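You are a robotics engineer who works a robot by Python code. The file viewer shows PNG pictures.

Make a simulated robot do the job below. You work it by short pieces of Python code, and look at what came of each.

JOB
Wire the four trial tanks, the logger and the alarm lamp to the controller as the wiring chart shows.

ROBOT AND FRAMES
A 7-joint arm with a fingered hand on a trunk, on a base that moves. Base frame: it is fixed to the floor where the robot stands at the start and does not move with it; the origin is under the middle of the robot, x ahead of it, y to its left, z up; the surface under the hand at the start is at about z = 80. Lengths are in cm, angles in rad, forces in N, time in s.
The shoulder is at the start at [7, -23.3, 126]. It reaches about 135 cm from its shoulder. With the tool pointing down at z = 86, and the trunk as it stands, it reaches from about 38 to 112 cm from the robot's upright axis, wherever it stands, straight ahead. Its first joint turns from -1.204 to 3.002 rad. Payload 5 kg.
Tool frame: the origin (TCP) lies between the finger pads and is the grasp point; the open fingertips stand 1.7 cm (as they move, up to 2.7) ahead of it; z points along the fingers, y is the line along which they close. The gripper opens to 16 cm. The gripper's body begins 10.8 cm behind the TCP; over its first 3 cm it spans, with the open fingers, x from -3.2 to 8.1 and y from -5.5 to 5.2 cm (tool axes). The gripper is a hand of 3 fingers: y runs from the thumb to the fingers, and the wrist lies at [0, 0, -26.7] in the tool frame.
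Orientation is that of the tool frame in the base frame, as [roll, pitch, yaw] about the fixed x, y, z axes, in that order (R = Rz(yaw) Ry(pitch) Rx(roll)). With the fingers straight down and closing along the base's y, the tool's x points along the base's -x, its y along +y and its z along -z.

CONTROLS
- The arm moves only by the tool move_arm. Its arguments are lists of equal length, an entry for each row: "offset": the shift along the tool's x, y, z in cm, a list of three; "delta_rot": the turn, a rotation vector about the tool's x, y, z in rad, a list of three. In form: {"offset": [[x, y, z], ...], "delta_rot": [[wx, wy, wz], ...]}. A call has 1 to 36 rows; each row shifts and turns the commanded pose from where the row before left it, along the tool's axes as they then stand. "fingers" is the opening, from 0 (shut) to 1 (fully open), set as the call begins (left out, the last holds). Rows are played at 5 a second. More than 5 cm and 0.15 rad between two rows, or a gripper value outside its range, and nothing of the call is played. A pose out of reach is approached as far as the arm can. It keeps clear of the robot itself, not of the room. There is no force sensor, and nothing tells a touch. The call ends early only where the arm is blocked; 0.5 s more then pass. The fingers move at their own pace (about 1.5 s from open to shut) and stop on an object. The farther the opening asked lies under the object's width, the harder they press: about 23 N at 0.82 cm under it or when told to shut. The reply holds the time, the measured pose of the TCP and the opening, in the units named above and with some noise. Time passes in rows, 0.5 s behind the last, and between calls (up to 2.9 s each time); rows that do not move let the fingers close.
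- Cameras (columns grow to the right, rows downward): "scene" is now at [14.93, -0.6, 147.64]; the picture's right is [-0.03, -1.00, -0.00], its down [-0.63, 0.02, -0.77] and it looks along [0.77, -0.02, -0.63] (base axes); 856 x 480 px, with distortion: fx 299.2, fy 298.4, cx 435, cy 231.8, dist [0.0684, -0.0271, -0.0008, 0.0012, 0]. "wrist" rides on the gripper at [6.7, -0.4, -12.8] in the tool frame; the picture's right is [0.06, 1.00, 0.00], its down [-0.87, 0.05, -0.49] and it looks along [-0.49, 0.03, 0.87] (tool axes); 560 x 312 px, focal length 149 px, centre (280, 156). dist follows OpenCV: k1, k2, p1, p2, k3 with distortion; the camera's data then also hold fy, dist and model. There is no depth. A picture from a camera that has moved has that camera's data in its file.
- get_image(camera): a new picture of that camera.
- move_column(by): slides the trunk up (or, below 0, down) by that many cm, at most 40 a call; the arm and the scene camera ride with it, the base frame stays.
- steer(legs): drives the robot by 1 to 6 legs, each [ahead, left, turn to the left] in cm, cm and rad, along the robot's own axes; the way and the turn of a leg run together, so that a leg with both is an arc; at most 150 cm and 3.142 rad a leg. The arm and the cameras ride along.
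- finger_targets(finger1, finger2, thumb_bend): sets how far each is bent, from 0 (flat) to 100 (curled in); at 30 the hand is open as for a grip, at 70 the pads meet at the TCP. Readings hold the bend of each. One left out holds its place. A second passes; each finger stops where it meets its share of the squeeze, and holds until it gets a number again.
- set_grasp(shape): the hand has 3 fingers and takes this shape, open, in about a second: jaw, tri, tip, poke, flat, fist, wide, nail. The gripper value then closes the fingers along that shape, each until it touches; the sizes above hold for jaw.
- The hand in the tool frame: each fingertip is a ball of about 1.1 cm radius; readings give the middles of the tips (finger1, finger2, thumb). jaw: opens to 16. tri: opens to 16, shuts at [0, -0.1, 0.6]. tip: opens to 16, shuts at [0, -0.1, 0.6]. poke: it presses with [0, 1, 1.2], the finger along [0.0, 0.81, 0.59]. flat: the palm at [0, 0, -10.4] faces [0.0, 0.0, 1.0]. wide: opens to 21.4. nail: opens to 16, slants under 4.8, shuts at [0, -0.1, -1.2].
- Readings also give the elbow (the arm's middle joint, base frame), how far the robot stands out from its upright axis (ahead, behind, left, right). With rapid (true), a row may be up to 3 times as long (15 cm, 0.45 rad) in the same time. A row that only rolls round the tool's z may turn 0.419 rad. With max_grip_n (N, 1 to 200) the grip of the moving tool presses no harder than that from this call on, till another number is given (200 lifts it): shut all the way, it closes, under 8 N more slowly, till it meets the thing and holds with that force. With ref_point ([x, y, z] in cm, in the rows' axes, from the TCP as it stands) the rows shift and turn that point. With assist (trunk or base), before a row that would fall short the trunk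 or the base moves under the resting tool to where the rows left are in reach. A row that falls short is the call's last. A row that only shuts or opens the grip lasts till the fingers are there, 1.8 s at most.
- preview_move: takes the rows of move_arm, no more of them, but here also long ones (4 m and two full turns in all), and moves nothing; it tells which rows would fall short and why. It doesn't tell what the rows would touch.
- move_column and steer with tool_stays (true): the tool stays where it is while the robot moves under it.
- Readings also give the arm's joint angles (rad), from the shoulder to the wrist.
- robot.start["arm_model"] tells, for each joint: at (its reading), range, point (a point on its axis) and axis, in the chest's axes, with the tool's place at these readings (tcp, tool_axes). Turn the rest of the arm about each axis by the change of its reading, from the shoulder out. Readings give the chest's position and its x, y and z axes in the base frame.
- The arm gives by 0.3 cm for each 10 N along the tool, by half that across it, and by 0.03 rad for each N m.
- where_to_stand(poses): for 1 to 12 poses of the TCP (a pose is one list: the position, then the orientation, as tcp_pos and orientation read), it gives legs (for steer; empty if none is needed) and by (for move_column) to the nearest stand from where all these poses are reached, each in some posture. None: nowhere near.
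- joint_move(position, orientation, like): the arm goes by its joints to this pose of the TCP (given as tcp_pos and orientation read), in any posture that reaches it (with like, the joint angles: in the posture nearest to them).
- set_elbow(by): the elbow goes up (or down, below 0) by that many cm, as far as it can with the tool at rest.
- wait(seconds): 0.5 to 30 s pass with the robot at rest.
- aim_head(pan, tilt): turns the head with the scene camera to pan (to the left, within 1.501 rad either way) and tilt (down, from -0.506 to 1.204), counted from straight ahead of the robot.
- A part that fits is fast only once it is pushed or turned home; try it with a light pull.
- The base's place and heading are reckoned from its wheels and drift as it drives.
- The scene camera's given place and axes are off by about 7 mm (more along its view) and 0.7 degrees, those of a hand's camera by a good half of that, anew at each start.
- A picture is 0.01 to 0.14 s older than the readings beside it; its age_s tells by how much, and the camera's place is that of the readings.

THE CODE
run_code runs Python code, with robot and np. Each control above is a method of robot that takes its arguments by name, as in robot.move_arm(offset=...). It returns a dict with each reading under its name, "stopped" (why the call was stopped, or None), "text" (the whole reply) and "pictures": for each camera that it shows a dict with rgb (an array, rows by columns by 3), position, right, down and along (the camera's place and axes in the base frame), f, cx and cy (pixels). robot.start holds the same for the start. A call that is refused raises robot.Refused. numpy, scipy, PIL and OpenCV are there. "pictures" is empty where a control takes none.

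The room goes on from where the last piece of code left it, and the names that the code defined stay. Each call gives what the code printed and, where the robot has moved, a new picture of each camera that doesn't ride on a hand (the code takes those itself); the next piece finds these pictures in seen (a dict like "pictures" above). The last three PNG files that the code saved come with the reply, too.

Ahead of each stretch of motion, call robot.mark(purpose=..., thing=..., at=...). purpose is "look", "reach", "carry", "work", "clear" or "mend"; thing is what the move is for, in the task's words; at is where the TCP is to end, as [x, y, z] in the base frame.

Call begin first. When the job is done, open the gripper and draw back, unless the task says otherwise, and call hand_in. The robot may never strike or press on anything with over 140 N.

Request:
begin()

```text
The code runs in /workdir/runs/start0.
clock: 0.0
tcp_pos: [80.16, -1.55, 116.53]
orientation: [-3.141, -0.002, 3.14]
grip_width: 16.01
shape: jaw
bend: [30.0, 30.0, 30.0]
fingertips: [[1.57, 8.99, 0.69], [-1.51, 8.98, 0.66], [-0.02, -9.17, 0.48]]
joint angles: [2.126, 0.3, -1.878, 1.543, -1.461, 0.527, 1.19]
elbow: [53.94, -36.58, 153.76]
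trunk travel left (down, up): [-65.0, 29.0]
robot x, y, heading: [0.36, 0.39, -0.0]
stands out: [86.3, 28.0, 28.0, 45.9]
chest position: [0.55, -0.29, 126.01]
chest axes: [[1.0, 0.0, -0.005], [0.0, 1.0, 0.0024], [0.005, -0.0024, 1.0]]
head pan, tilt: [-0.026, 0.681]
at 0 s; pictures: scene
```

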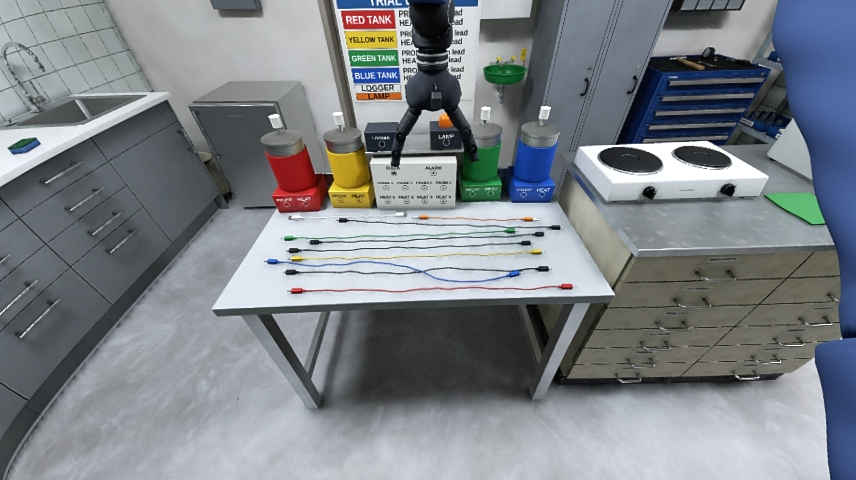

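```python
import numpy as np, cv2
from PIL import Image
print(robot.start.keys())
print(robot.start['arm_model'])
s=robot.get_image(camera='scene'); w=robot.get_image(camera='wrist')
print(s['text']); print(w['text'])
S=s['pictures']['scene']; W=w['pictures']['wrist']
print({k:v for k,v in S.items() if k!='rgb'}); print({k:v for k,v in W.items() if k!='rgb'})
def crop(im,x0,y0,x1,y1,k,name):
    a=cv2.resize(np.ascontiguousarray(im[y0:y1,x0:x1]),None,fx=k,fy=k,interpolation=cv2.INTER_CUBIC)
    Image.fromarray(a).save(name)
crop(S['rgb'],240,0,600,220,4,'a.png')
crop(S['rgb'],240,190,600,320,4,'b.png')
crop(W['rgb'],0,0,560,312,2,'c.png')
```

```text
dict_keys(['stopped', 'text', 'clock', 'tcp_pos', 'orientation', 'grip_width', 'shape', 'bend', 'fingertips', 'joint angles', 'elbow', 'trunk travel left (down, up)', 'robot x, y, heading', 'stands out', 'chest position', 'chest axes', 'head pan, tilt', 'pictures', 'arm_model'])
{'at': [2.12581, 0.30055, -1.87815, 1.54339, -1.46119, 0.52639, 1.18979], 'range': [[-1.15192, 2.96706], [-0.40143, 2.56563], [-2.56563, 2.56563], [0.03491, 2.51327], [-1.46608, 1.46608], [-2.00713, 2.00713], [-3.00197, 3.00197]], 'point': [[6.37, -14.22, 0.12], [6.37, -23.02, 0.14], [20.01, -27.98, 8.7], [53.33, -36.14, 28.27], [74.23, 0.9, 26.18], [78.69, -0.89, 18.08], [78.74, -0.92, 12.58]], 'axis': [[0.0, -1.0, 0.0024], [0.5312, -0.002, -0.8472], [0.8093, -0.2948, 0.5081], [-0.4304, 0.291, 0.8544], [0.798, -0.3196, 0.5109], [0.3721, 0.9282, -0.0007], [0.0088, -0.0043, -1.0]], 'slides': [False, False, False, False, False, False, False], 'tcp': [78.93, -1.01, -8.59], 'tool_axes': [[-1.0, 0.0002, -0.0089], [0.0003, 1.0, -0.0043], [0.0088, -0.0043, -1.0]]}
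taken
taken
{'position': array([ 14.93,  -0.6 , 147.64]), 'right': array([-0.0263, -0.9997, -0.0023]), 'down': array([-0.6326,  0.0184, -0.7743]), 'along': array([ 0.7741, -0.0189, -0.6328]), 'f': 299.2, 'cx': 435.0, 'cy': 231.8, 'fy': 298.4, 'dist': array([ 0.0684, -0.0271, -0.0008,  0.0012,  0.    ]), 'model': 'radial', 'age_s': 0.051}
{'position': array([ 73.36,  -2.07, 129.29]), 'right': array([-6.200e-02,  9.981e-01,  2.000e-04]), 'down': array([0.8704, 0.054 , 0.4895]), 'along': array([ 0.4885,  0.0306, -0.872 ]), 'f': 148.6, 'cx': 280.0, 'cy': 156.0, 'age_s': 0.053}
at 0 s; pictures: a.png, b.png, c.png
```

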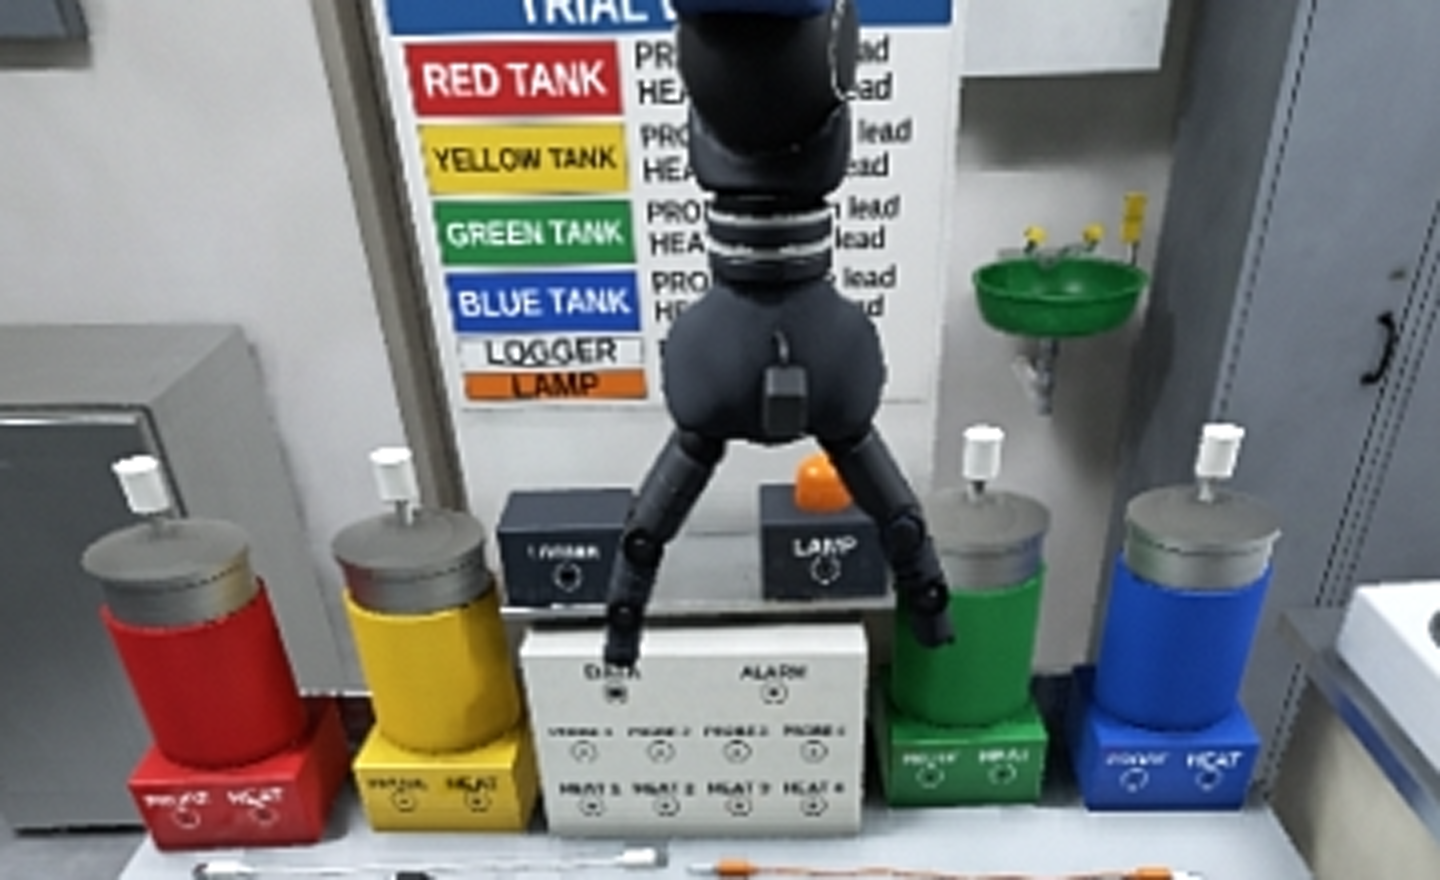

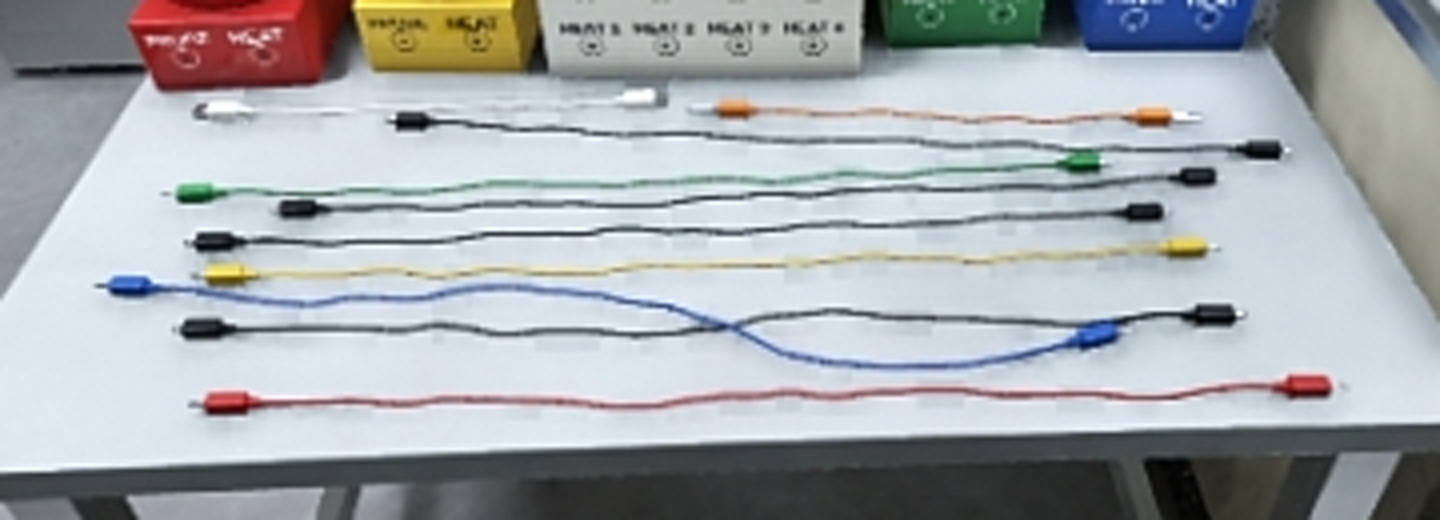

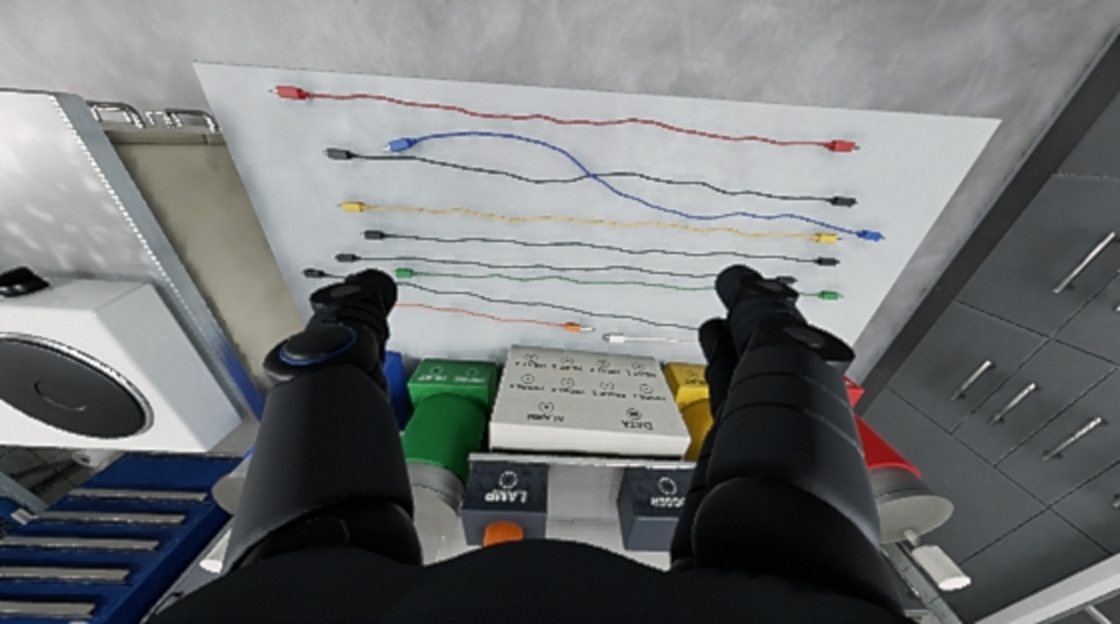

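```python
from scipy.spatial.transform import Rotation as Rot
def K(P): return np.array([[P['f'],0,P['cx']],[0,P.get('fy',P['f']),P['cy']],[0,0,1.]])
def Rc(P):
    M=np.array([P['right'],P['down'],P['along']]).T
    u,_,vt=np.linalg.svd(M); return u@vt
def ray(P,u,v):
    d=P.get('dist',None)
    if d is None: d=np.zeros(5)
    n=cv2.undistortPointsIter(np.array([[[u,v]]],float),K(P),np.array(d,float),None,None,(3,50,1e-9))[0,0]
    r=Rc(P)@np.array([n[0],n[1],1.]); return r/np.linalg.norm(r)
def onz(P,u,v,z):
    r=ray(P,u,v); o=np.array(P['position']); return o+r*(z-o[2])/r[2]
def onx(P,u,v,x):
    r=ray(P,u,v); o=np.array(P['position']); return o+r*(x-o[0])/r[0]
def proj(P,X):
    X=np.atleast_2d(np.array(X,float)); c=(X-np.array(P['position']))@Rc(P)
    d=P.get('dist',None)
    if d is None: d=np.zeros(5)
    p,_=cv2.projectPoints(c,np.zeros(3),np.zeros(3),K(P),np.array(d,float)); return p[:,0]
def tri(obs):
    A=np.zeros((3,3));b=np.zeros(3)
    for P,u,v in obs:
        r=ray(P,u,v);M=np.eye(3)-np.outer(r,r);A+=M;b+=M@np.array(P['position'])
    X=np.linalg.solve(A,b)
    return X,[np.round(proj(P,X)[0]-[u,v],2) for P,u,v in obs]
np.set_printoptions(precision=2,suppress=True,linewidth=160)
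def avgpic(cam,n=6):
    ps=[robot.get_image(camera=cam)['pictures'][cam] for i in range(n)]
    P=dict(ps[-1]); P['rgb']=np.mean([p['rgb'].astype(float) for p in ps],0).round().astype(np.uint8)
    for k in ['position','right','down','along']: P[k]=np.mean([p[k] for p in ps],0)
    return P
S0=avgpic('scene'); W0=avgpic('wrist')
def gridcrop(im,x0,y0,x1,y1,k,name,step=10,pts=None):
    a=cv2.resize(np.ascontiguousarray(im[y0:y1,x0:x1]),None,fx=k,fy=k,interpolation=cv2.INTER_CUBIC)
    for x in range((x0+step-1)//step*step,x1,step):
        X=int((x-x0+.5)*k); cv2.line(a,(X,0),(X,8),(255,0,255),1); cv2.putText(a,str(x),(X-12,20),0,0.38,(255,0,255),1)
    for y in range((y0+step-1)//step*step,y1,step):
        Y=int((y-y0+.5)*k); cv2.line(a,(0,Y),(8,Y),(255,0,255),1); cv2.putText(a,str(y),(10,Y+4),0,0.38,(255,0,255),1)
    if pts is not None:
        for p in pts: cv2.drawMarker(a,(int(round((p[0]-x0+.5)*k-.5)),int(round((p[1]-y0+.5)*k-.5))),(0,255,255),cv2.MARKER_CROSS,9,1)
    if name: Image.fromarray(a).save(name)
    return a
gridcrop(S0['rgb'],260,120,420,300,7,'a.png')
gridcrop(S0['rgb'],420,120,590,300,7,'b.png')
gridcrop(W0['rgb'],120,30,460,270,4,'c.png',20)
for n,(u,v) in dict(fl=(212,308),fr=(615,294),bl=(277,208),br=(557,200)).items(): print(n,onz(S0,u,v,80))
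print(onz(W0,96.5,30.5,80),onz(W0,500,60,80))
print(tri([(S0,212,308),(W0,500,60)]),tri([(S0,615,294),(W0,96.5,30.5)]))
```

```text
fl [67.14 57.75 80.  ]
fr [ 68.69 -52.03  80.  ]
bl [114.11  58.59  80.  ]
br [116.58 -52.44  80.  ]
[ 66.85 -49.9   80.  ] [66.49 59.06 80.  ]
(array([66.59, 57.24, 81.07]), [array([-1.05, -0.79]), array([-1.6 , -0.35])]) (array([ 67.07, -49.97,  81.23]), [array([-3.06,  1.93]), array([-5.05, -0.06])])
at 0 s; pictures: a.png, b.png, c.png
```

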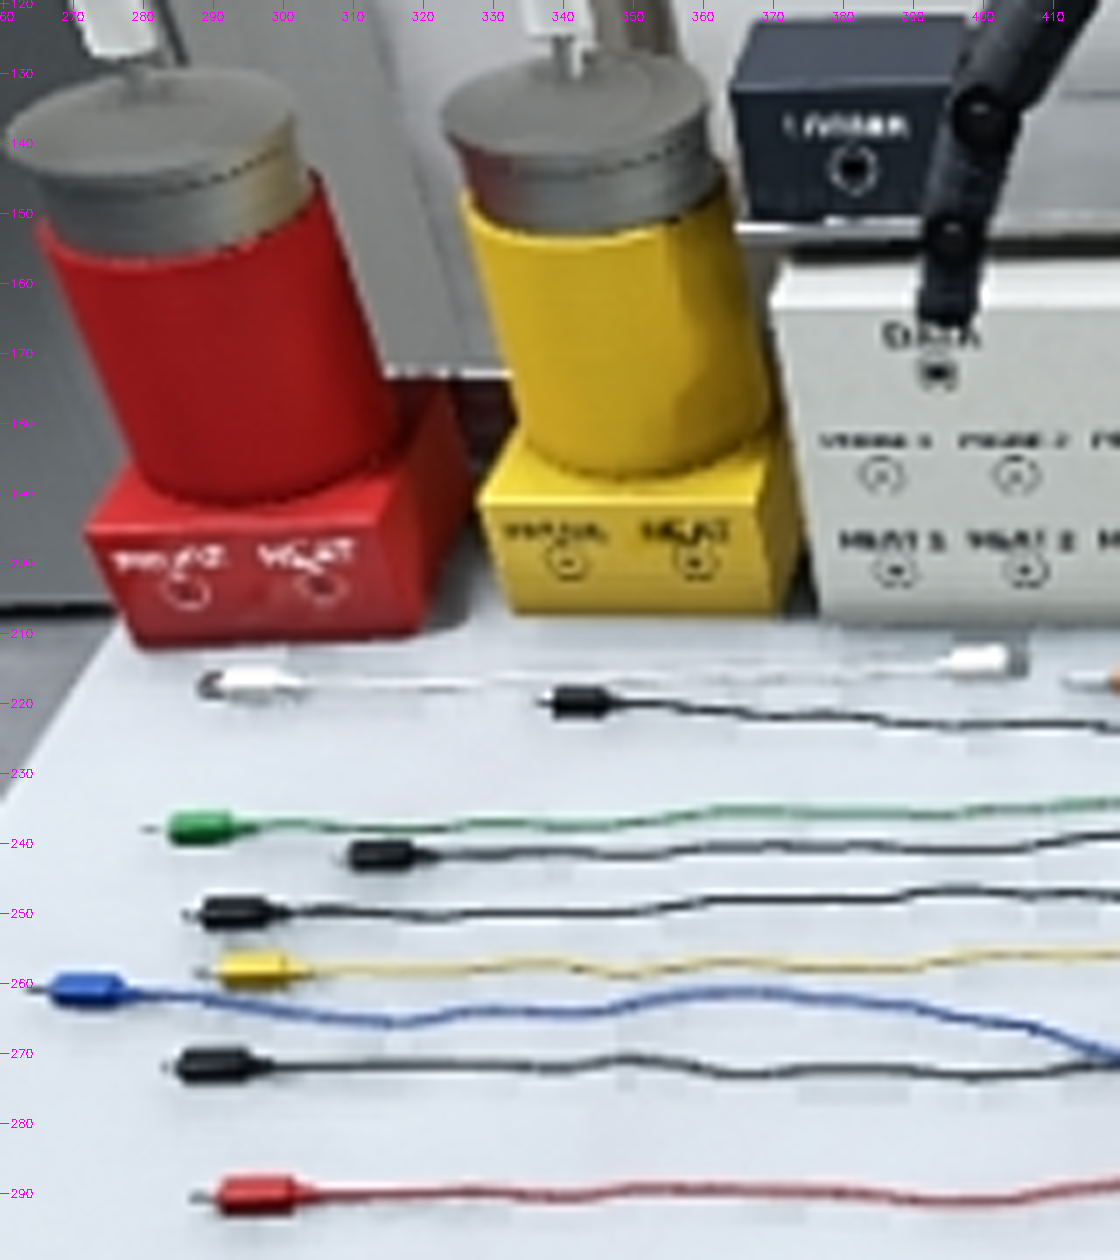

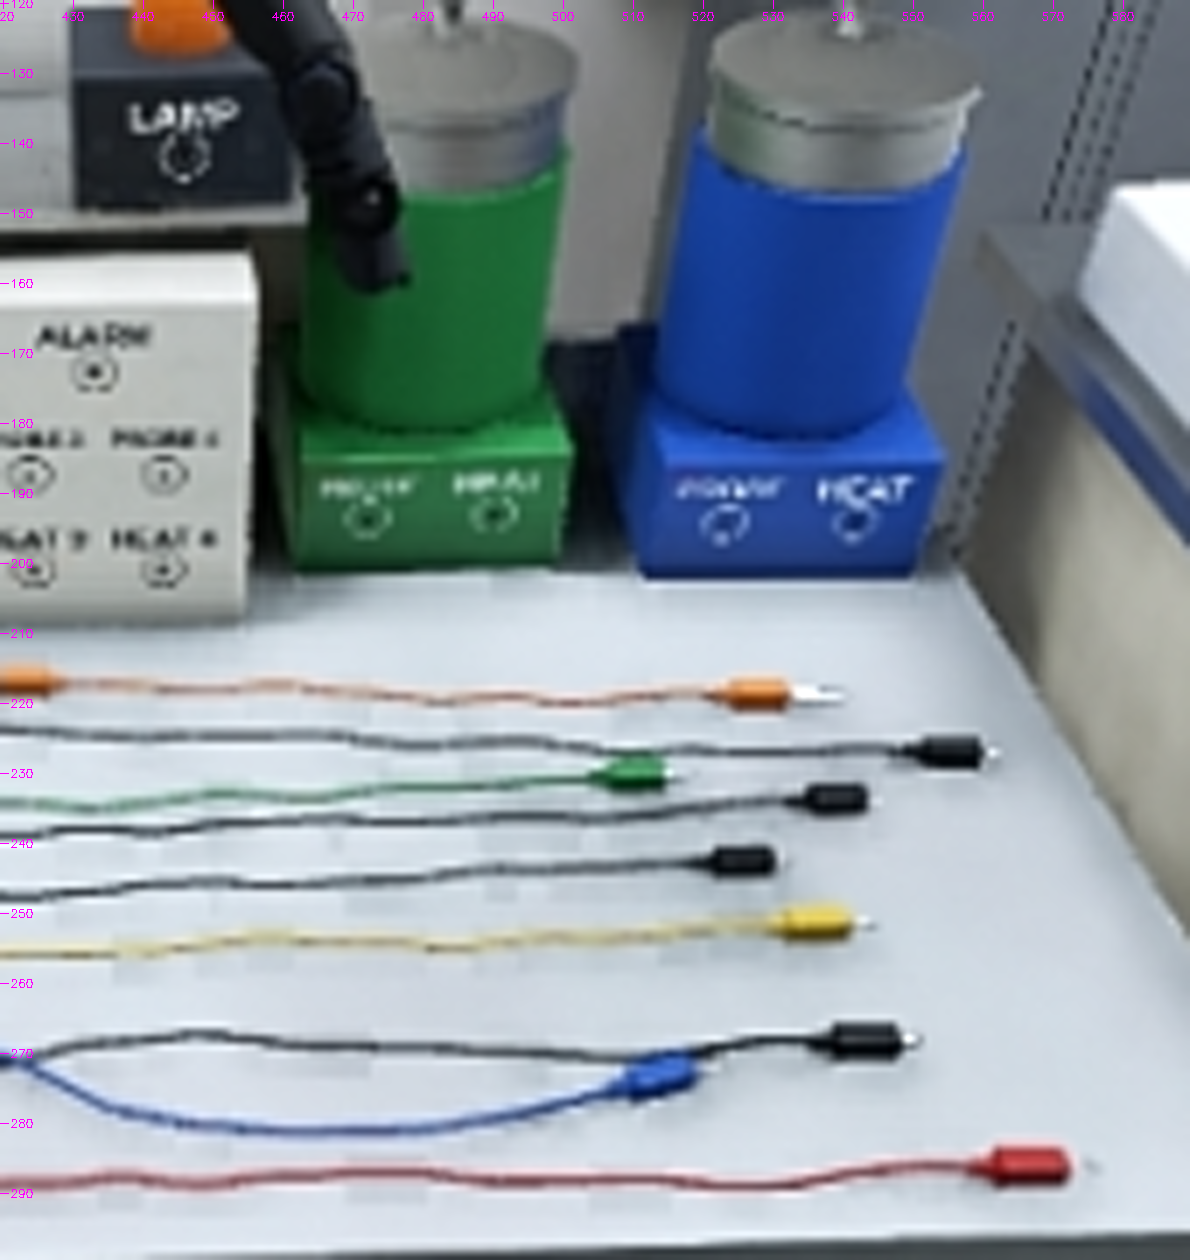

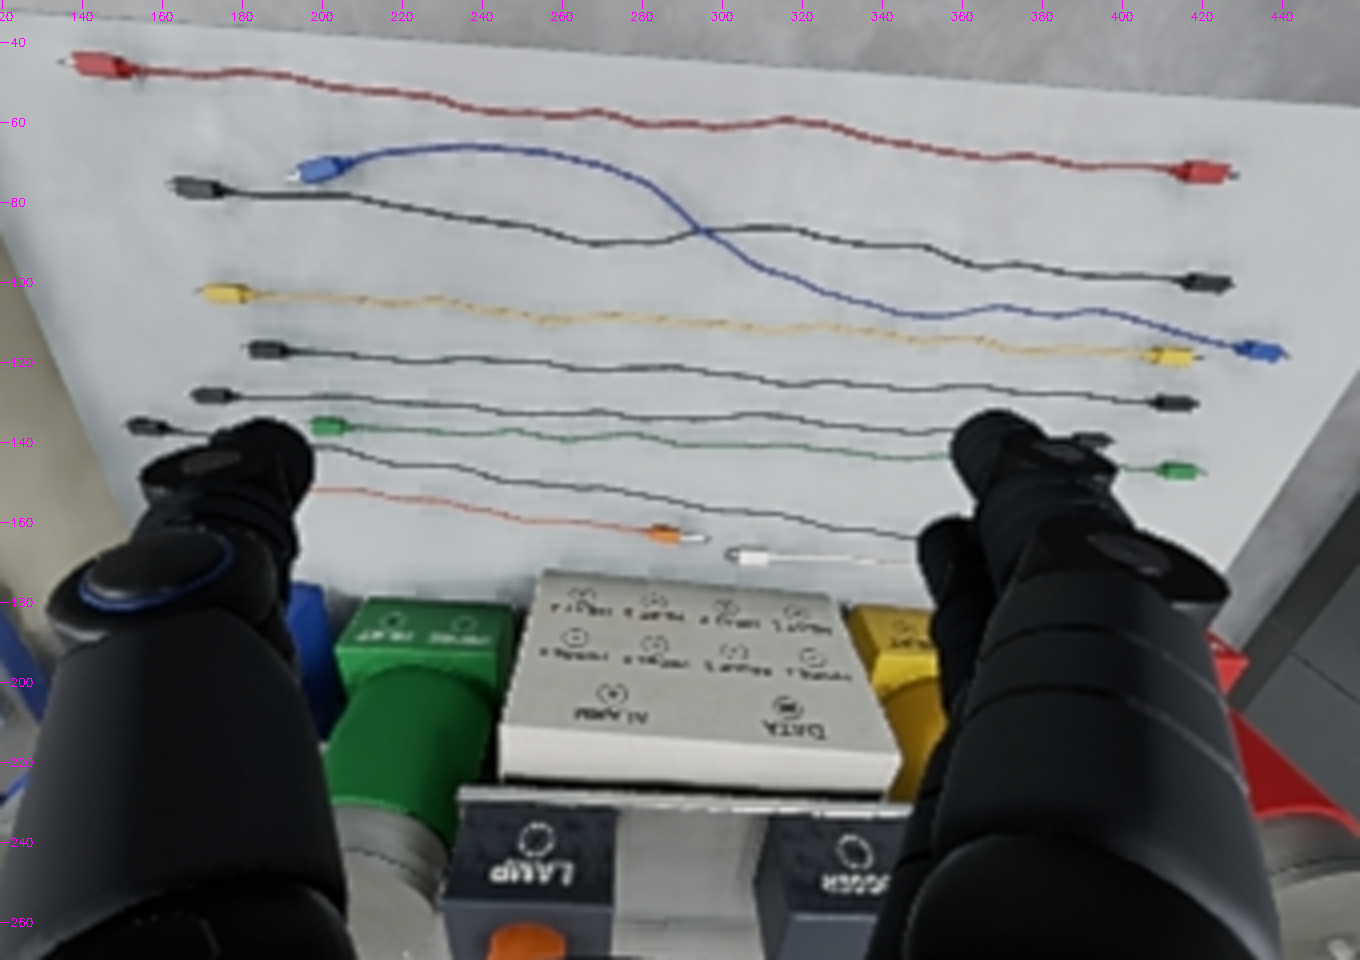

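```python
def cs(X,Y,x0,y0,k): return (x0+(X+.5)/k-.5, y0+(Y+.5)/k-.5)
A=lambda X,Y: cs(X,Y,260,120,7); B=lambda X,Y: cs(X,Y,420,120,7); C=lambda X,Y: cs(X,Y,120,30,4)
pairs=dict(
 DATA=(A(937,372),C(787,707)),ALARM=(B(94,372),C(612,693)),
 P1=(A(881,475),C(811,657)),P2=(A(1016,475),C(734,651)),P3=(B(30,475),C(654,645)),P4=(B(164,474),C(576,638)),
 H1=(A(895,571),C(796,612)),H2=(A(1025,571),C(725,607)),H3=(B(34,571),C(654,601)),H4=(B(163,570),C(582,596)),
 LOG=(A(853,168),C(854,852)),LAMP=(B(184,157),C(535,839)),GP=(B(367,517),C(464,625)),GH=(B(494,513),C(393,621)),YH=(A(694,562),C(906,627)),
 redL=(A(256,1195),C(1206,172)),redR=(B(1030,1166),C(100,65)),blk1L=(A(213,1065),C(1206,283)),blk1R=(B(866,1041),C(197,188)),
 bluL=(A(86,990),C(1262,352)),bluR=(B(661,1076),C(320,169)),yelL=(A(252,970),C(1174,356)),yelR=(B(817,921),C(224,293)),
 blk2L=(A(235,913),C(1175,403)),blk2R=(B(742,861),C(267,349)),blk3R=(B(835,799),C(212,396)),grnL=(A(200,828),C(1180,471)),grnR=(B(636,774),C(328,427)),blk4R=(B(950,752),C(146,427)),
 orL=(B(22,682),C(664,534)),whR=(A(980,659),C(754,556)),
 cTL=(A(770,304),C(900,759)),cTR=(B(258,302),C(499,722)),cBL=(A(820,620),C(836,594)),cBR=(B(245,617),C(543,570)))
for n,(a,b) in pairs.items():
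    X,e=tri([(S0,*a),(W0,*b)]); print(n,X,e, onz(S0,*a,80.8) if X[2]<84 else '', onz(W0,*b,80.8) if X[2]<84 else '')
```

```text
DATA [107.14  11.02  98.44] [array([0.69, 0.45]), array([0.83, 0.54])]  
ALARM [105.23  -2.17  99.44] [array([-0.06, -0.  ]), array([-0.07, -0.01])]  
P1 [107.77  14.47  92.37] [array([0.65, 0.4 ]), array([0.73, 0.44])]  
P2 [106.89   7.68  92.9 ] [array([0.31, 0.12]), array([0.34, 0.14])]  
P3 [106.38   1.02  93.14] [array([0.06, 0.01]), array([0.06, 0.01])]  
P4 [105.79  -5.45  93.41] [array([-0.6 ,  0.05]), array([-0.67,  0.  ])]  
H1 [107.51  14.37  86.79] [array([0.48, 0.25]), array([0.5 , 0.25])]  
H2 [107.05   7.65  87.05] [array([0.2 , 0.06]), array([0.2 , 0.07])]  
H3 [106.52   1.05  87.32] [array([-0.18, -0.02]), array([-0.19, -0.03])]  
H4 [106.38  -5.51  87.32] [array([-0.6 ,  0.04]), array([-0.62, -0.01])]  
LOG [111.67  14.59 106.6 ] [array([0.76, 1.09]), array([1.14, 1.52])]  
LAMP [106.12  -6.15 109.54] [array([-0.54,  0.18]), array([-0.8 ,  0.23])]  
GP [110.14 -16.33  87.78] [array([-1.18,  0.48]), array([-1.32,  0.34])]  
GH [110.56 -23.06  87.43] [array([-1.56,  0.91]), array([-1.86,  0.7 ])]  
YH [108.87  25.05  86.58] [array([0.48, 0.38]), array([0.53, 0.36])]  
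redL [70.89 36.84 81.92] [array([-0.67, -0.41]), array([-0.85, -0.23])] [71.69 37.25 80.8 ] [70.88 38.03 80.8 ]
redR [ 69.6  -37.98  82.06] [array([-2.08,  1.15]), array([-3.02,  0.05])] [ 71.05 -39.44  80.8 ] [ 69.43 -38.14  80.8 ]
blk1L [78.   40.87 81.88] [array([-0.27, -0.19]), array([-0.35, -0.12])] [78.95 41.44 80.8 ] [78.13 41.97 80.8 ]
blk1R [ 76.36 -33.63  82.29] [array([-1.78,  0.96]), array([-2.39,  0.22])] [ 78.14 -35.03  80.8 ] [ 76.35 -33.92  80.8 ]
bluL [82.74 47.91 81.94] [array([-0.44, -0.36]), array([-0.59, -0.25])] [83.74 48.56 80.8 ] [83.03 49.35 80.8 ]
bluR [ 74.61 -24.64  82.37] [array([-1.58,  0.62]), array([-1.93,  0.07])] [ 76.29 -25.75  80.8 ] [ 74.6  -24.85  80.8 ]
yelL [83.47 41.   82.13] [array([-0.24, -0.18]), array([-0.3 , -0.13])] [84.78 41.74 80.8 ] [83.79 42.34 80.8 ]
yelR [ 83.35 -33.5   82.68] [array([-1.75,  1.01]), array([-2.31,  0.39])] [ 85.79 -35.14  80.8 ] [ 83.59 -34.01  80.8 ]
blk2L [87.25 43.   82.15] [array([-0.27, -0.22]), array([-0.34, -0.16])] [88.63 43.78 80.8 ] [87.7  44.43 80.8 ]
blk2R [ 87.4  -31.21  82.78] [array([-1.65,  0.93]), array([-2.1 ,  0.42])] [ 90.07 -32.81  80.8 ] [ 87.82 -31.74  80.8 ]
blk3R [ 91.64 -36.71  82.78] [array([-1.67,  1.13]), array([-2.24,  0.6 ])] [ 94.57 -38.56  80.8 ] [ 92.15 -37.37  80.8 ]
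grnL [93.31 46.61 82.15] [array([-0.17, -0.15]), array([-0.21, -0.12])] [94.85 47.51 80.8 ] [93.93 48.11 80.8 ]
grnR [ 93.64 -27.62  83.02] [array([-1.7,  0.9]), array([-2.05,  0.48])] [ 96.83 -29.26  80.8 ] [ 94.39 -28.11  80.8 ]
blk4R [ 94.81 -43.14  82.84] [array([-1.83,  1.45]), array([-2.62,  0.85])] [ 98.13 -45.39  80.8 ] [ 95.37 -43.92  80.8 ]
orL [101.73   1.71  83.68] [array([-0.08, -0.01]), array([-0.08, -0.01])] [105.63   1.79  80.8 ] [103.53   1.98  80.8 ]
whR [103.24  10.06  84.23] [array([-0.07, -0.02]), array([-0.07, -0.02])]  
cTL [109.19  19.04 101.01] [array([0.56, 0.65]), array([0.79, 0.8 ])]  
cTR [104.26  -9.48 103.29] [array([-0.93,  0.36]), array([-1.28,  0.36])]  
cBL [107.31  18.72  83.96] [array([0.17, 0.1 ]), array([0.17, 0.09])] [111.96  19.75  80.8 ] [109.64  20.09  80.8 ]
cBR [105.8   -9.59  84.59] [array([-1.28,  0.2 ]), array([-1.31,  0.07])]
at 0 s; pictures: none, as the robot has not moved
```

```python
import time
AM=robot.start['arm_model']
q_at=np.array(AM['at']); rng=np.array(AM['range']); JP=np.array(AM['point']); JA=np.array(AM['axis']); JA/=np.linalg.norm(JA,axis=1)[:,None]
def fk(q,chest=np.array([0.55,-0.29,126.01]),Rch=np.eye(3),pts=False):
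    R=np.eye(3);t=np.zeros(3);P=[]
    for i in range(7):
        P.append(chest+Rch@(R@JP[i]+t))
        Ri=Rot.from_rotvec(JA[i]*(q[i]-q_at[i])).as_matrix()
        t=R@(JP[i]-Ri@JP[i])+t; R=R@Ri
    p=chest+Rch@(R@np.array(AM['tcp'])+t); Rt=Rch@R@np.array(AM['tool_axes']).T
    return (p,Rt,np.array(P)) if pts else (p,Rt)
from scipy.optimize import least_squares
R0=np.diag([-1.,1,-1])
def Rtool(yaw,tilt,roll=0):
    # pin direction at azimuth yaw (deg); fingers lean toward the pin by tilt; roll about the pin
    return Rot.from_euler('z',yaw,degrees=True).as_matrix()@Rot.from_euler('x',roll,degrees=True).as_matrix()@Rot.from_euler('y',-tilt,degrees=True).as_matrix()@R0
mid=rng.mean(1);half=(rng[:,1]-rng[:,0])/2
def ik(p,R,chest,q0=None):
    def f(q):
        pp,RR=fk(q,chest); return np.r_[pp-p,30*Rot.from_matrix(RR@R.T).as_rotvec(),0.3*((q-mid)/half)**3]
    r=least_squares(f,np.clip(q_at if q0 is None else q0,rng[:,0]+.01,rng[:,1]-.01),bounds=(rng[:,0],rng[:,1])); return r.x,np.linalg.norm(r.fun[:6])
tests=[((71,37,82),90,10),((71,-39,82),-90,10),((95,48,82),90,10),((98,-45,82),-90,10),((105,48,82),90,10),((105,10,82),-90,10),((108,48,86),0,15),((111,-42,86),0,15),((109,8,86),0,15),((111,15,106),0,15),((111,-6,106),0,15)]
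for b in [(0,0,0),(20,15,0),(20,20,-10),(25,15,-5)]:
    print(b)
    for p,y,t in tests:
        q,e=ik(np.array(p,float),Rtool(y,t),np.array([b[0],b[1],126.+b[2]])); print('  ',p,y,q,round(e,2),fk(q,np.array([b[0],b[1],126.+b[2]]),pts=True)[2][3])
gridcrop(S0['rgb'],380,80,490,175,10,'a.png')
g=(255*(W0['rgb']/255.)**0.5).astype(np.uint8)
gridcrop(g,100,110,460,312,4,'b.png',20)
```

```text
(0, 0, 0)
   (71, 37, 82) 90 [ 1.65 -0.19 -1.9   1.31 -1.08  0.18 -0.03] 0.0 [ 60.78  -9.05 129.74]
   (71, -39, 82) -90 [ 1.86  0.82 -2.2   1.86 -1.26 -0.02  2.56] 0.0 [ 45.94 -61.87 135.85]
   (95, 48, 82) 90 [ 1.59 -0.4  -2.07  0.62 -0.88  0.45 -0.32] 8.1 [ 56.8    1.97 125.37]
   (98, -45, 82) -90 [ 1.68  0.48 -2.16  0.91 -1.27  0.25  2.02] 0.0 [ 57.55 -46.16 129.89]
   (105, 48, 82) 90 [ 1.6  -0.4  -2.34  0.54 -0.56  0.63 -0.12] 12.68 [ 57.07   1.42 125.37]
   (105, 10, 82) -90 [ 1.57 -0.35 -2.57  0.34 -1.17  0.77  2.43] 3.57 [ 58.47  -1.91 123.15]
   (108, 48, 86) 0 [ 1.23 -0.4  -0.77  0.49 -0.78 -0.99  0.01] 12.36 [ 55.04   1.3  111.72]
   (111, -42, 86) 0 [ 1.6   0.42 -1.93  0.61 -1.13  0.24  0.28] 0.0 [ 59.09 -42.75 126.57]
   (109, 8, 86) 0 [ 1.61 -0.16 -2.09  0.5  -1.13  0.3   0.79] 0.01 [ 61.32 -10.85 126.77]
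   (111, 15, 106) 0 [ 1.81 -0.35 -2.57  0.36 -1.02  0.88  1.  ] 1.14 [ 57.57  -1.73 135.82]
   (111, -6, 106) 0 [ 1.87  0.02 -2.2   0.67 -1.19  0.51  0.74] 0.01 [ 60.59 -20.94 141.12]
(20, 15, 0)
   (71, 37, 82) 90 [ 1.72  0.05 -1.93  2.01 -1.02 -0.07  0.36] 0.0 [ 82.17  -7.08 133.52]
   (71, -39, 82) -90 [ 1.87  1.34 -2.14  2.18 -1.43 -0.22  2.4 ] 0.01 [ 42.38 -61.9  129.13]
   (95, 48, 82) 90 [ 1.66 -0.13 -1.92  1.29 -1.07  0.21 -0.1 ] 0.0 [ 81.45   2.95 129.9 ]
   (98, -45, 82) -90 [ 1.8   0.97 -2.15  1.48 -1.28  0.01  2.07] 0.0 [ 60.41 -52.45 132.14]
   (105, 48, 82) 90 [ 1.63 -0.22 -1.96  0.94 -1.1   0.34 -0.33] 0.01 [ 80.36   7.78 128.02]
   (105, 10, 82) -90 [ 1.77  0.18 -2.14  1.39 -1.25  0.23  2.75] 0.0 [ 81.48 -14.88 135.34]
   (108, 48, 86) 0 [ 1.68 -0.29 -1.96  0.96 -1.21  0.08  1.29] 0.01 [ 78.96  11.49 130.87]
   (111, -42, 86) 0 [ 1.67  0.97 -1.87  1.33 -1.13  0.01  0.38] 0.0 [ 61.06 -52.28 128.65]
   (109, 8, 86) 0 [ 1.77  0.39 -2.01  1.57 -1.1  -0.06  1.18] 0.0 [ 78.86 -26.21 135.25]
   (111, 15, 106) 0 [ 2.06  0.24 -2.09  1.49 -1.12  0.26  1.25] 0.0 [ 75.93 -17.98 150.9 ]
   (111, -6, 106) 0 [ 2.08  0.55 -2.11  1.59 -1.16  0.21  1.02] 0.0 [ 70.6  -34.49 148.75]
(20, 20, -10)
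   (71, 37, 82) 90 [ 1.91  0.15 -1.9   2.14 -1.    0.07  0.41] 0.0 [ 79.64  -7.79 133.69]
   (71, -39, 82) -90 [ 2.43  1.34 -2.57  2.16 -1.47 -0.05  2.3 ] 1.36 [ 38.55 -57.13 125.73]
   (95, 48, 82) 90 [ 1.83 -0.04 -1.94  1.44 -1.04  0.32 -0.03] 0.0 [ 80.73   2.78 129.56]
   (98, -45, 82) -90 [ 2.    0.98 -2.27  1.45 -1.34  0.12  1.98] 0.0 [ 57.75 -48.14 128.3 ]
   (105, 48, 82) 90 [ 1.8  -0.12 -1.99  1.13 -1.08  0.44 -0.24] 0.0 [ 80.62   6.98 127.33]
   (105, 10, 82) -90 [ 1.94  0.25 -2.2   1.48 -1.24  0.34  2.73] 0.0 [ 78.66 -13.63 134.09]
   (108, 48, 86) 0 [ 1.88 -0.2  -2.02  1.15 -1.17  0.23  1.38] 0.0 [ 78.64  11.46 131.19]
   (111, -42, 86) 0 [ 1.86  0.98 -1.99  1.28 -1.2   0.13  0.32] 0.0 [ 59.48 -47.71 124.78]
   (109, 8, 86) 0 [ 1.93  0.46 -2.06  1.63 -1.12  0.07  1.17] 0.0 [ 75.4  -24.88 133.09]
   (111, 15, 106) 0 [ 2.2   0.28 -2.13  1.49 -1.15  0.4   1.19] 0.0 [ 71.6  -15.61 147.19]
   (111, -6, 106) 0 [ 2.23  0.57 -2.18  1.54 -1.2   0.35  0.93] 0.0 [ 66.37 -30.62 144.55]
(25, 15, -5)
   (71, 37, 82) 90 [ 1.82  0.02 -1.9   2.13 -1.01 -0.03  0.51] 0.0 [ 86.07  -5.43 134.16]
   (71, -39, 82) -90 [ 2.32  1.38 -2.52  2.31 -1.47 -0.15  2.45] 0.01 [ 42.73 -62.76 127.74]
   (95, 48, 82) 90 [ 1.75 -0.11 -1.91  1.45 -1.05  0.22  0.04] 0.0 [ 86.06   1.71 130.27]
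   (98, -45, 82) -90 [ 1.95  1.04 -2.22  1.64 -1.33  0.02  2.13] 0.0 [ 60.87 -55.02 130.6 ]
   (105, 48, 82) 90 [ 1.72 -0.16 -1.94  1.17 -1.08  0.33 -0.17] 0.0 [ 85.73   4.62 128.45]
   (105, 10, 82) -90 [ 1.87  0.22 -2.15  1.57 -1.23  0.26  2.87] 0.0 [ 84.94 -16.99 135.91]
   (108, 48, 86) 0 [ 1.81 -0.26 -1.99  1.17 -1.18  0.14  1.46] 0.01 [ 83.52   9.78 132.65]
   (111, -42, 86) 0 [ 1.79  1.06 -1.93  1.5  -1.18  0.01  0.45] 0.0 [ 61.59 -55.16 126.85]
   (109, 8, 86) 0 [ 1.88  0.42 -2.05  1.73 -1.11 -0.02  1.3 ] 0.0 [ 82.01 -27.74 135.8 ]
   (111, 15, 106) 0 [ 2.17  0.26 -2.09  1.62 -1.12  0.31  1.34] 0.0 [ 77.78 -19.48 150.87]
   (111, -6, 106) 0 [ 2.19  0.58 -2.13  1.71 -1.17  0.25  1.1 ] 0.0 [ 71.98 -36.22 148.05]
at 0 s; pictures: a.png, b.png
```

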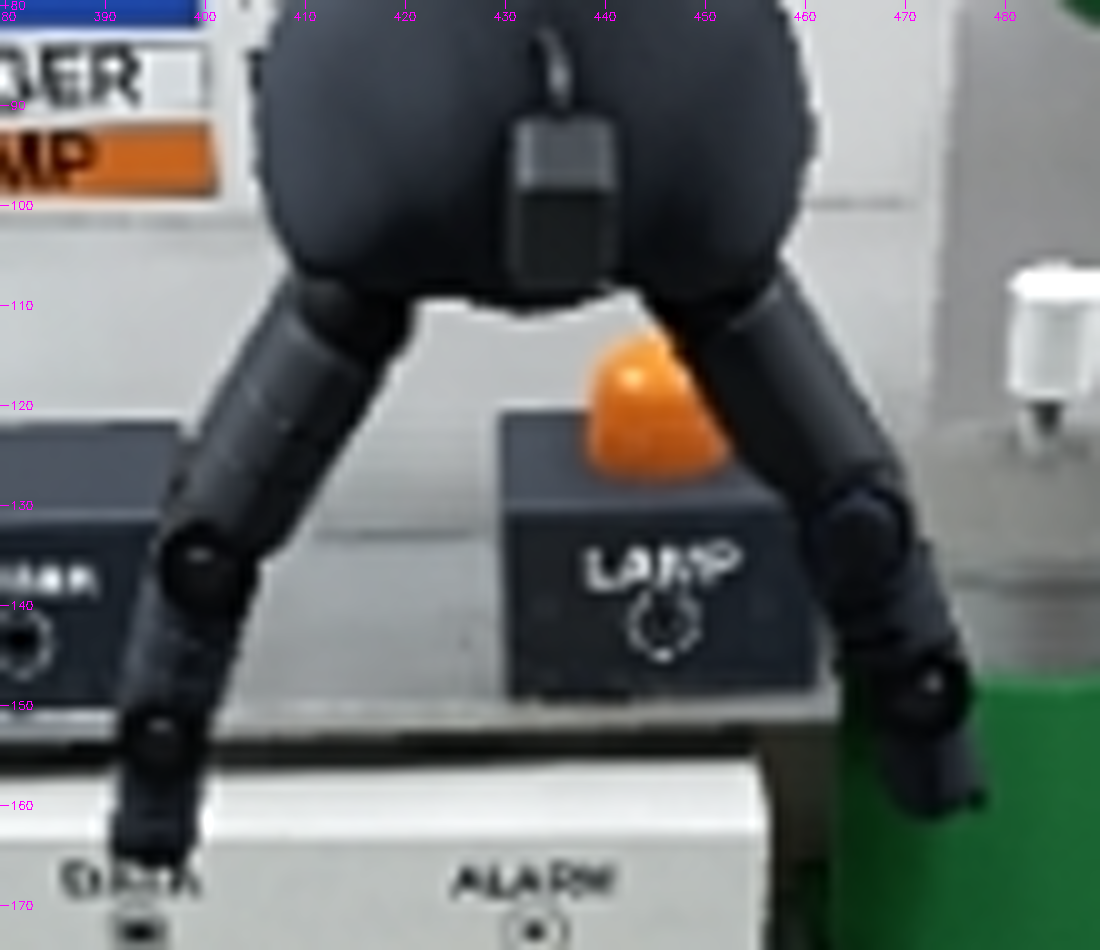

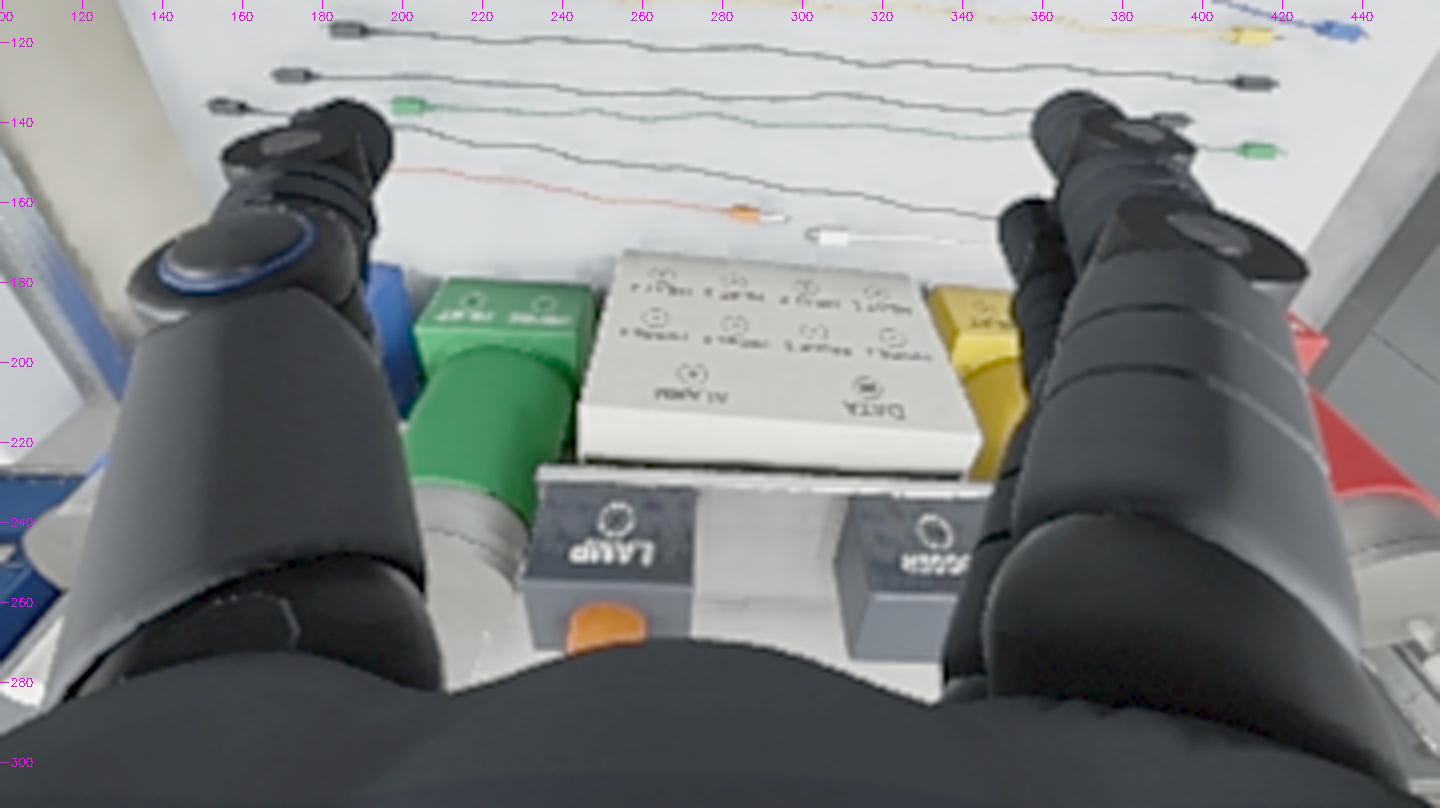

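```python
robot.mark(purpose='reach',thing='leads on the table',at=[80.2,-1.5,116.5])
r=robot.steer(legs=[[22,15,0]],tool_stays=True); print(r['text'])
robot.mark(purpose='look',thing='wiring chart',at=[80.2,-1.5,116.5])
r=robot.aim_head(pan=-0.13,tilt=0.56); print(r['text'])
S1=avgpic('scene'); W1=avgpic('wrist')
print({k:v for k,v in S1.items() if k!='rgb'}); print({k:v for k,v in W1.items() if k!='rgb'})
crop(S1['rgb'],300,0,540,200,5,'a.png')
```

```text
clock: 5.9
tcp_pos: [80.4, -1.33, 116.52]
orientation: [3.139, 0.0, -3.138]
grip_width: 16.01
shape: jaw
bend: [30.0, 30.0, 30.0]
fingertips: [[1.57, 8.99, 0.69], [-1.51, 8.98, 0.66], [-0.02, -9.17, 0.48]]
joint angles: [2.246, 0.705, -1.784, 2.197, -1.464, 0.545, 1.466]
elbow: [65.21, -41.55, 153.7]
trunk travel left (down, up): [-65.0, 29.0]
robot x, y, heading: [22.13, 14.82, 0.006]
stands out: [63.6, 28.0, 28.0, 66.2]
chest position: [22.67, 14.5, 125.9]
chest axes: [[1.0, 0.0035, -0.0037], [-0.0035, 1.0, 0.0038], [0.0037, -0.0038, 1.0]]
head pan, tilt: [-0.026, 0.681]
clock: 7.0
tcp_pos: [80.42, -1.32, 116.51]
orientation: [3.139, 0.0, -3.138]
grip_width: 16.01
shape: jaw
bend: [30.0, 30.0, 30.0]
fingertips: [[1.57, 8.99, 0.69], [-1.51, 8.98, 0.66], [-0.02, -9.17, 0.48]]
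joint angles: [2.246, 0.705, -1.785, 2.197, -1.464, 0.545, 1.466]
elbow: [65.21, -41.55, 153.7]
trunk travel left (down, up): [-65.0, 29.0]
robot x, y, heading: [22.12, 14.81, 0.006]
stands out: [63.7, 28.0, 28.0, 66.2]
chest position: [22.66, 14.5, 125.9]
chest axes: [[1.0, 0.0035, -0.0038], [-0.0035, 1.0, 0.0038], [0.0038, -0.0038, 1.0]]
head pan, tilt: [-0.129, 0.559]
{'position': array([ 37.3 ,  13.26, 148.76]), 'right': array([-0.13, -0.99, -0.  ]), 'down': array([-0.53,  0.07, -0.85]), 'along': array([ 0.84, -0.1 , -0.53]), 'f': 299.2, 'cx': 435.0, 'cy': 231.8, 'fy': 298.4, 'dist': array([ 0.07, -0.03, -0.  ,  0.  ,  0.  ]), 'model': 'radial', 'age_s': 0.037}
{'position': array([ 73.59,  -1.75, 129.35]), 'right': array([-0.07,  1.  ,  0.  ]), 'down': array([0.87, 0.06, 0.49]), 'along': array([ 0.49,  0.03, -0.87]), 'f': 148.6, 'cx': 280.0, 'cy': 156.0, 'age_s': 0.039}
at 7 s; pictures: scene, a.png
```

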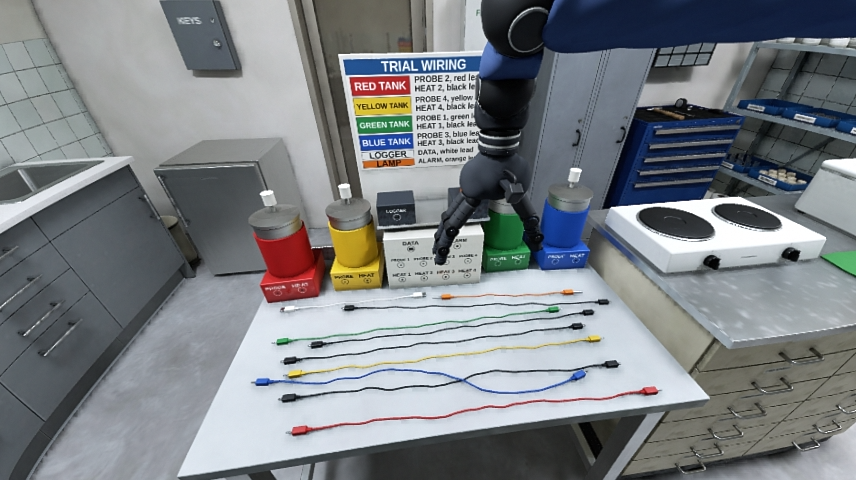

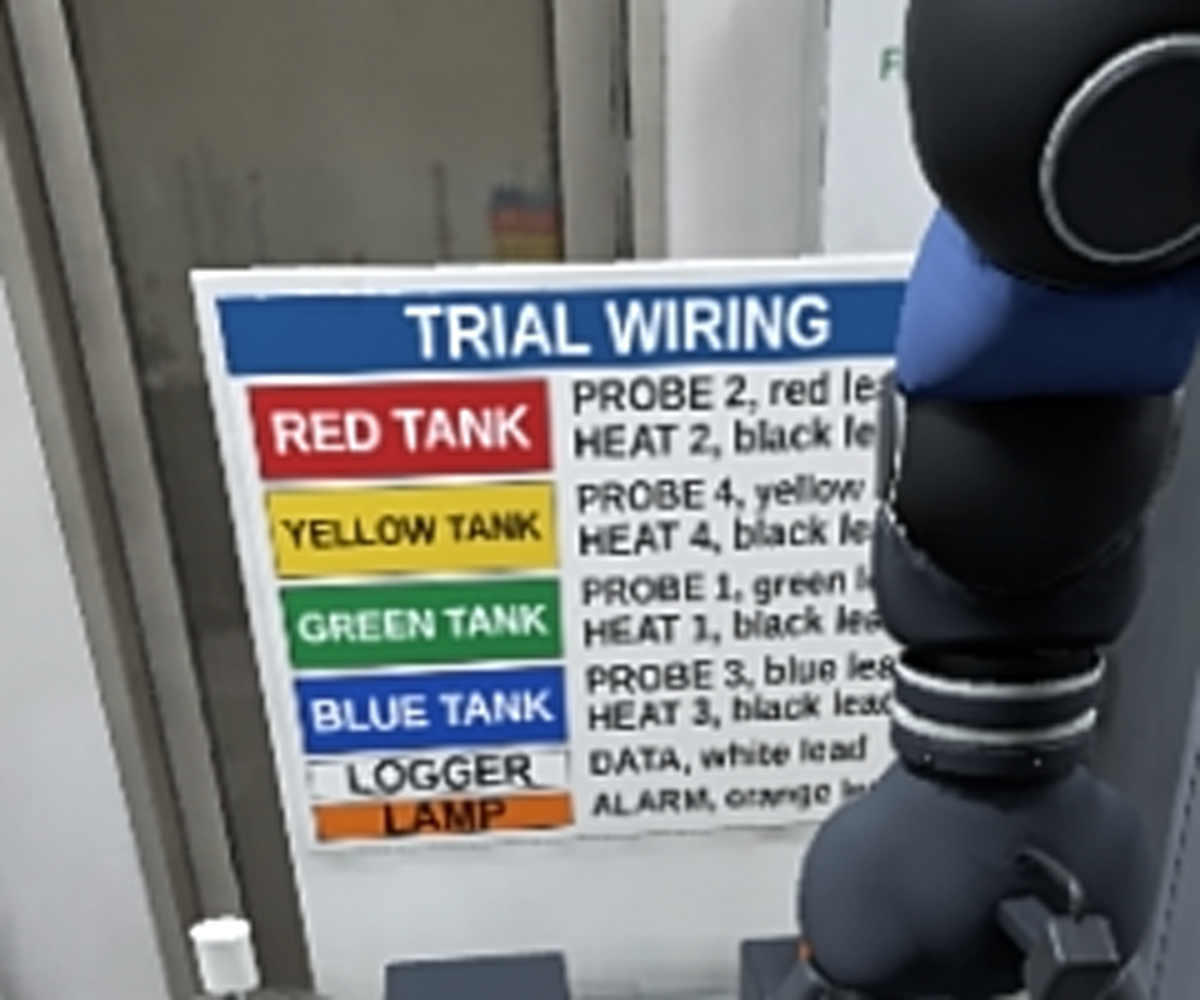

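```python
np.set_printoptions(precision=3,suppress=True,linewidth=160)
for i in range(5):
    g=robot.get_image(camera='wrist'); p=g['pictures']['wrist']; print(p['position'],p['right'],p['along'],p['rgb'].mean())
print(g.keys())
gridcrop(S1['rgb'],240,250,440,445,6,'a.png')
gridcrop(S1['rgb'],430,230,680,420,5,'b.png')
gridcrop(S1['rgb'],370,180,500,310,9,'c.png')
```

```text
[ 73.59  -1.75 129.35] [-0.066  0.998  0.003] [ 0.489  0.035 -0.872] 111.58673115079365
[ 73.59  -1.75 129.35] [-0.066  0.998  0.003] [ 0.489  0.035 -0.872] 115.71516712454212
[ 73.59  -1.75 129.35] [-0.066  0.998  0.003] [ 0.489  0.035 -0.872] 114.3841327075702
[ 73.59  -1.75 129.35] [-0.066  0.998  0.003] [ 0.489  0.035 -0.872] 111.56282432844932
[ 73.59  -1.75 129.35] [-0.066  0.998  0.003] [ 0.489  0.035 -0.872] 110.53996298840049
dict_keys(['stopped', 'text', 'taken', 'pictures'])
at 7 s; pictures: a.png, b.png, c.png
```

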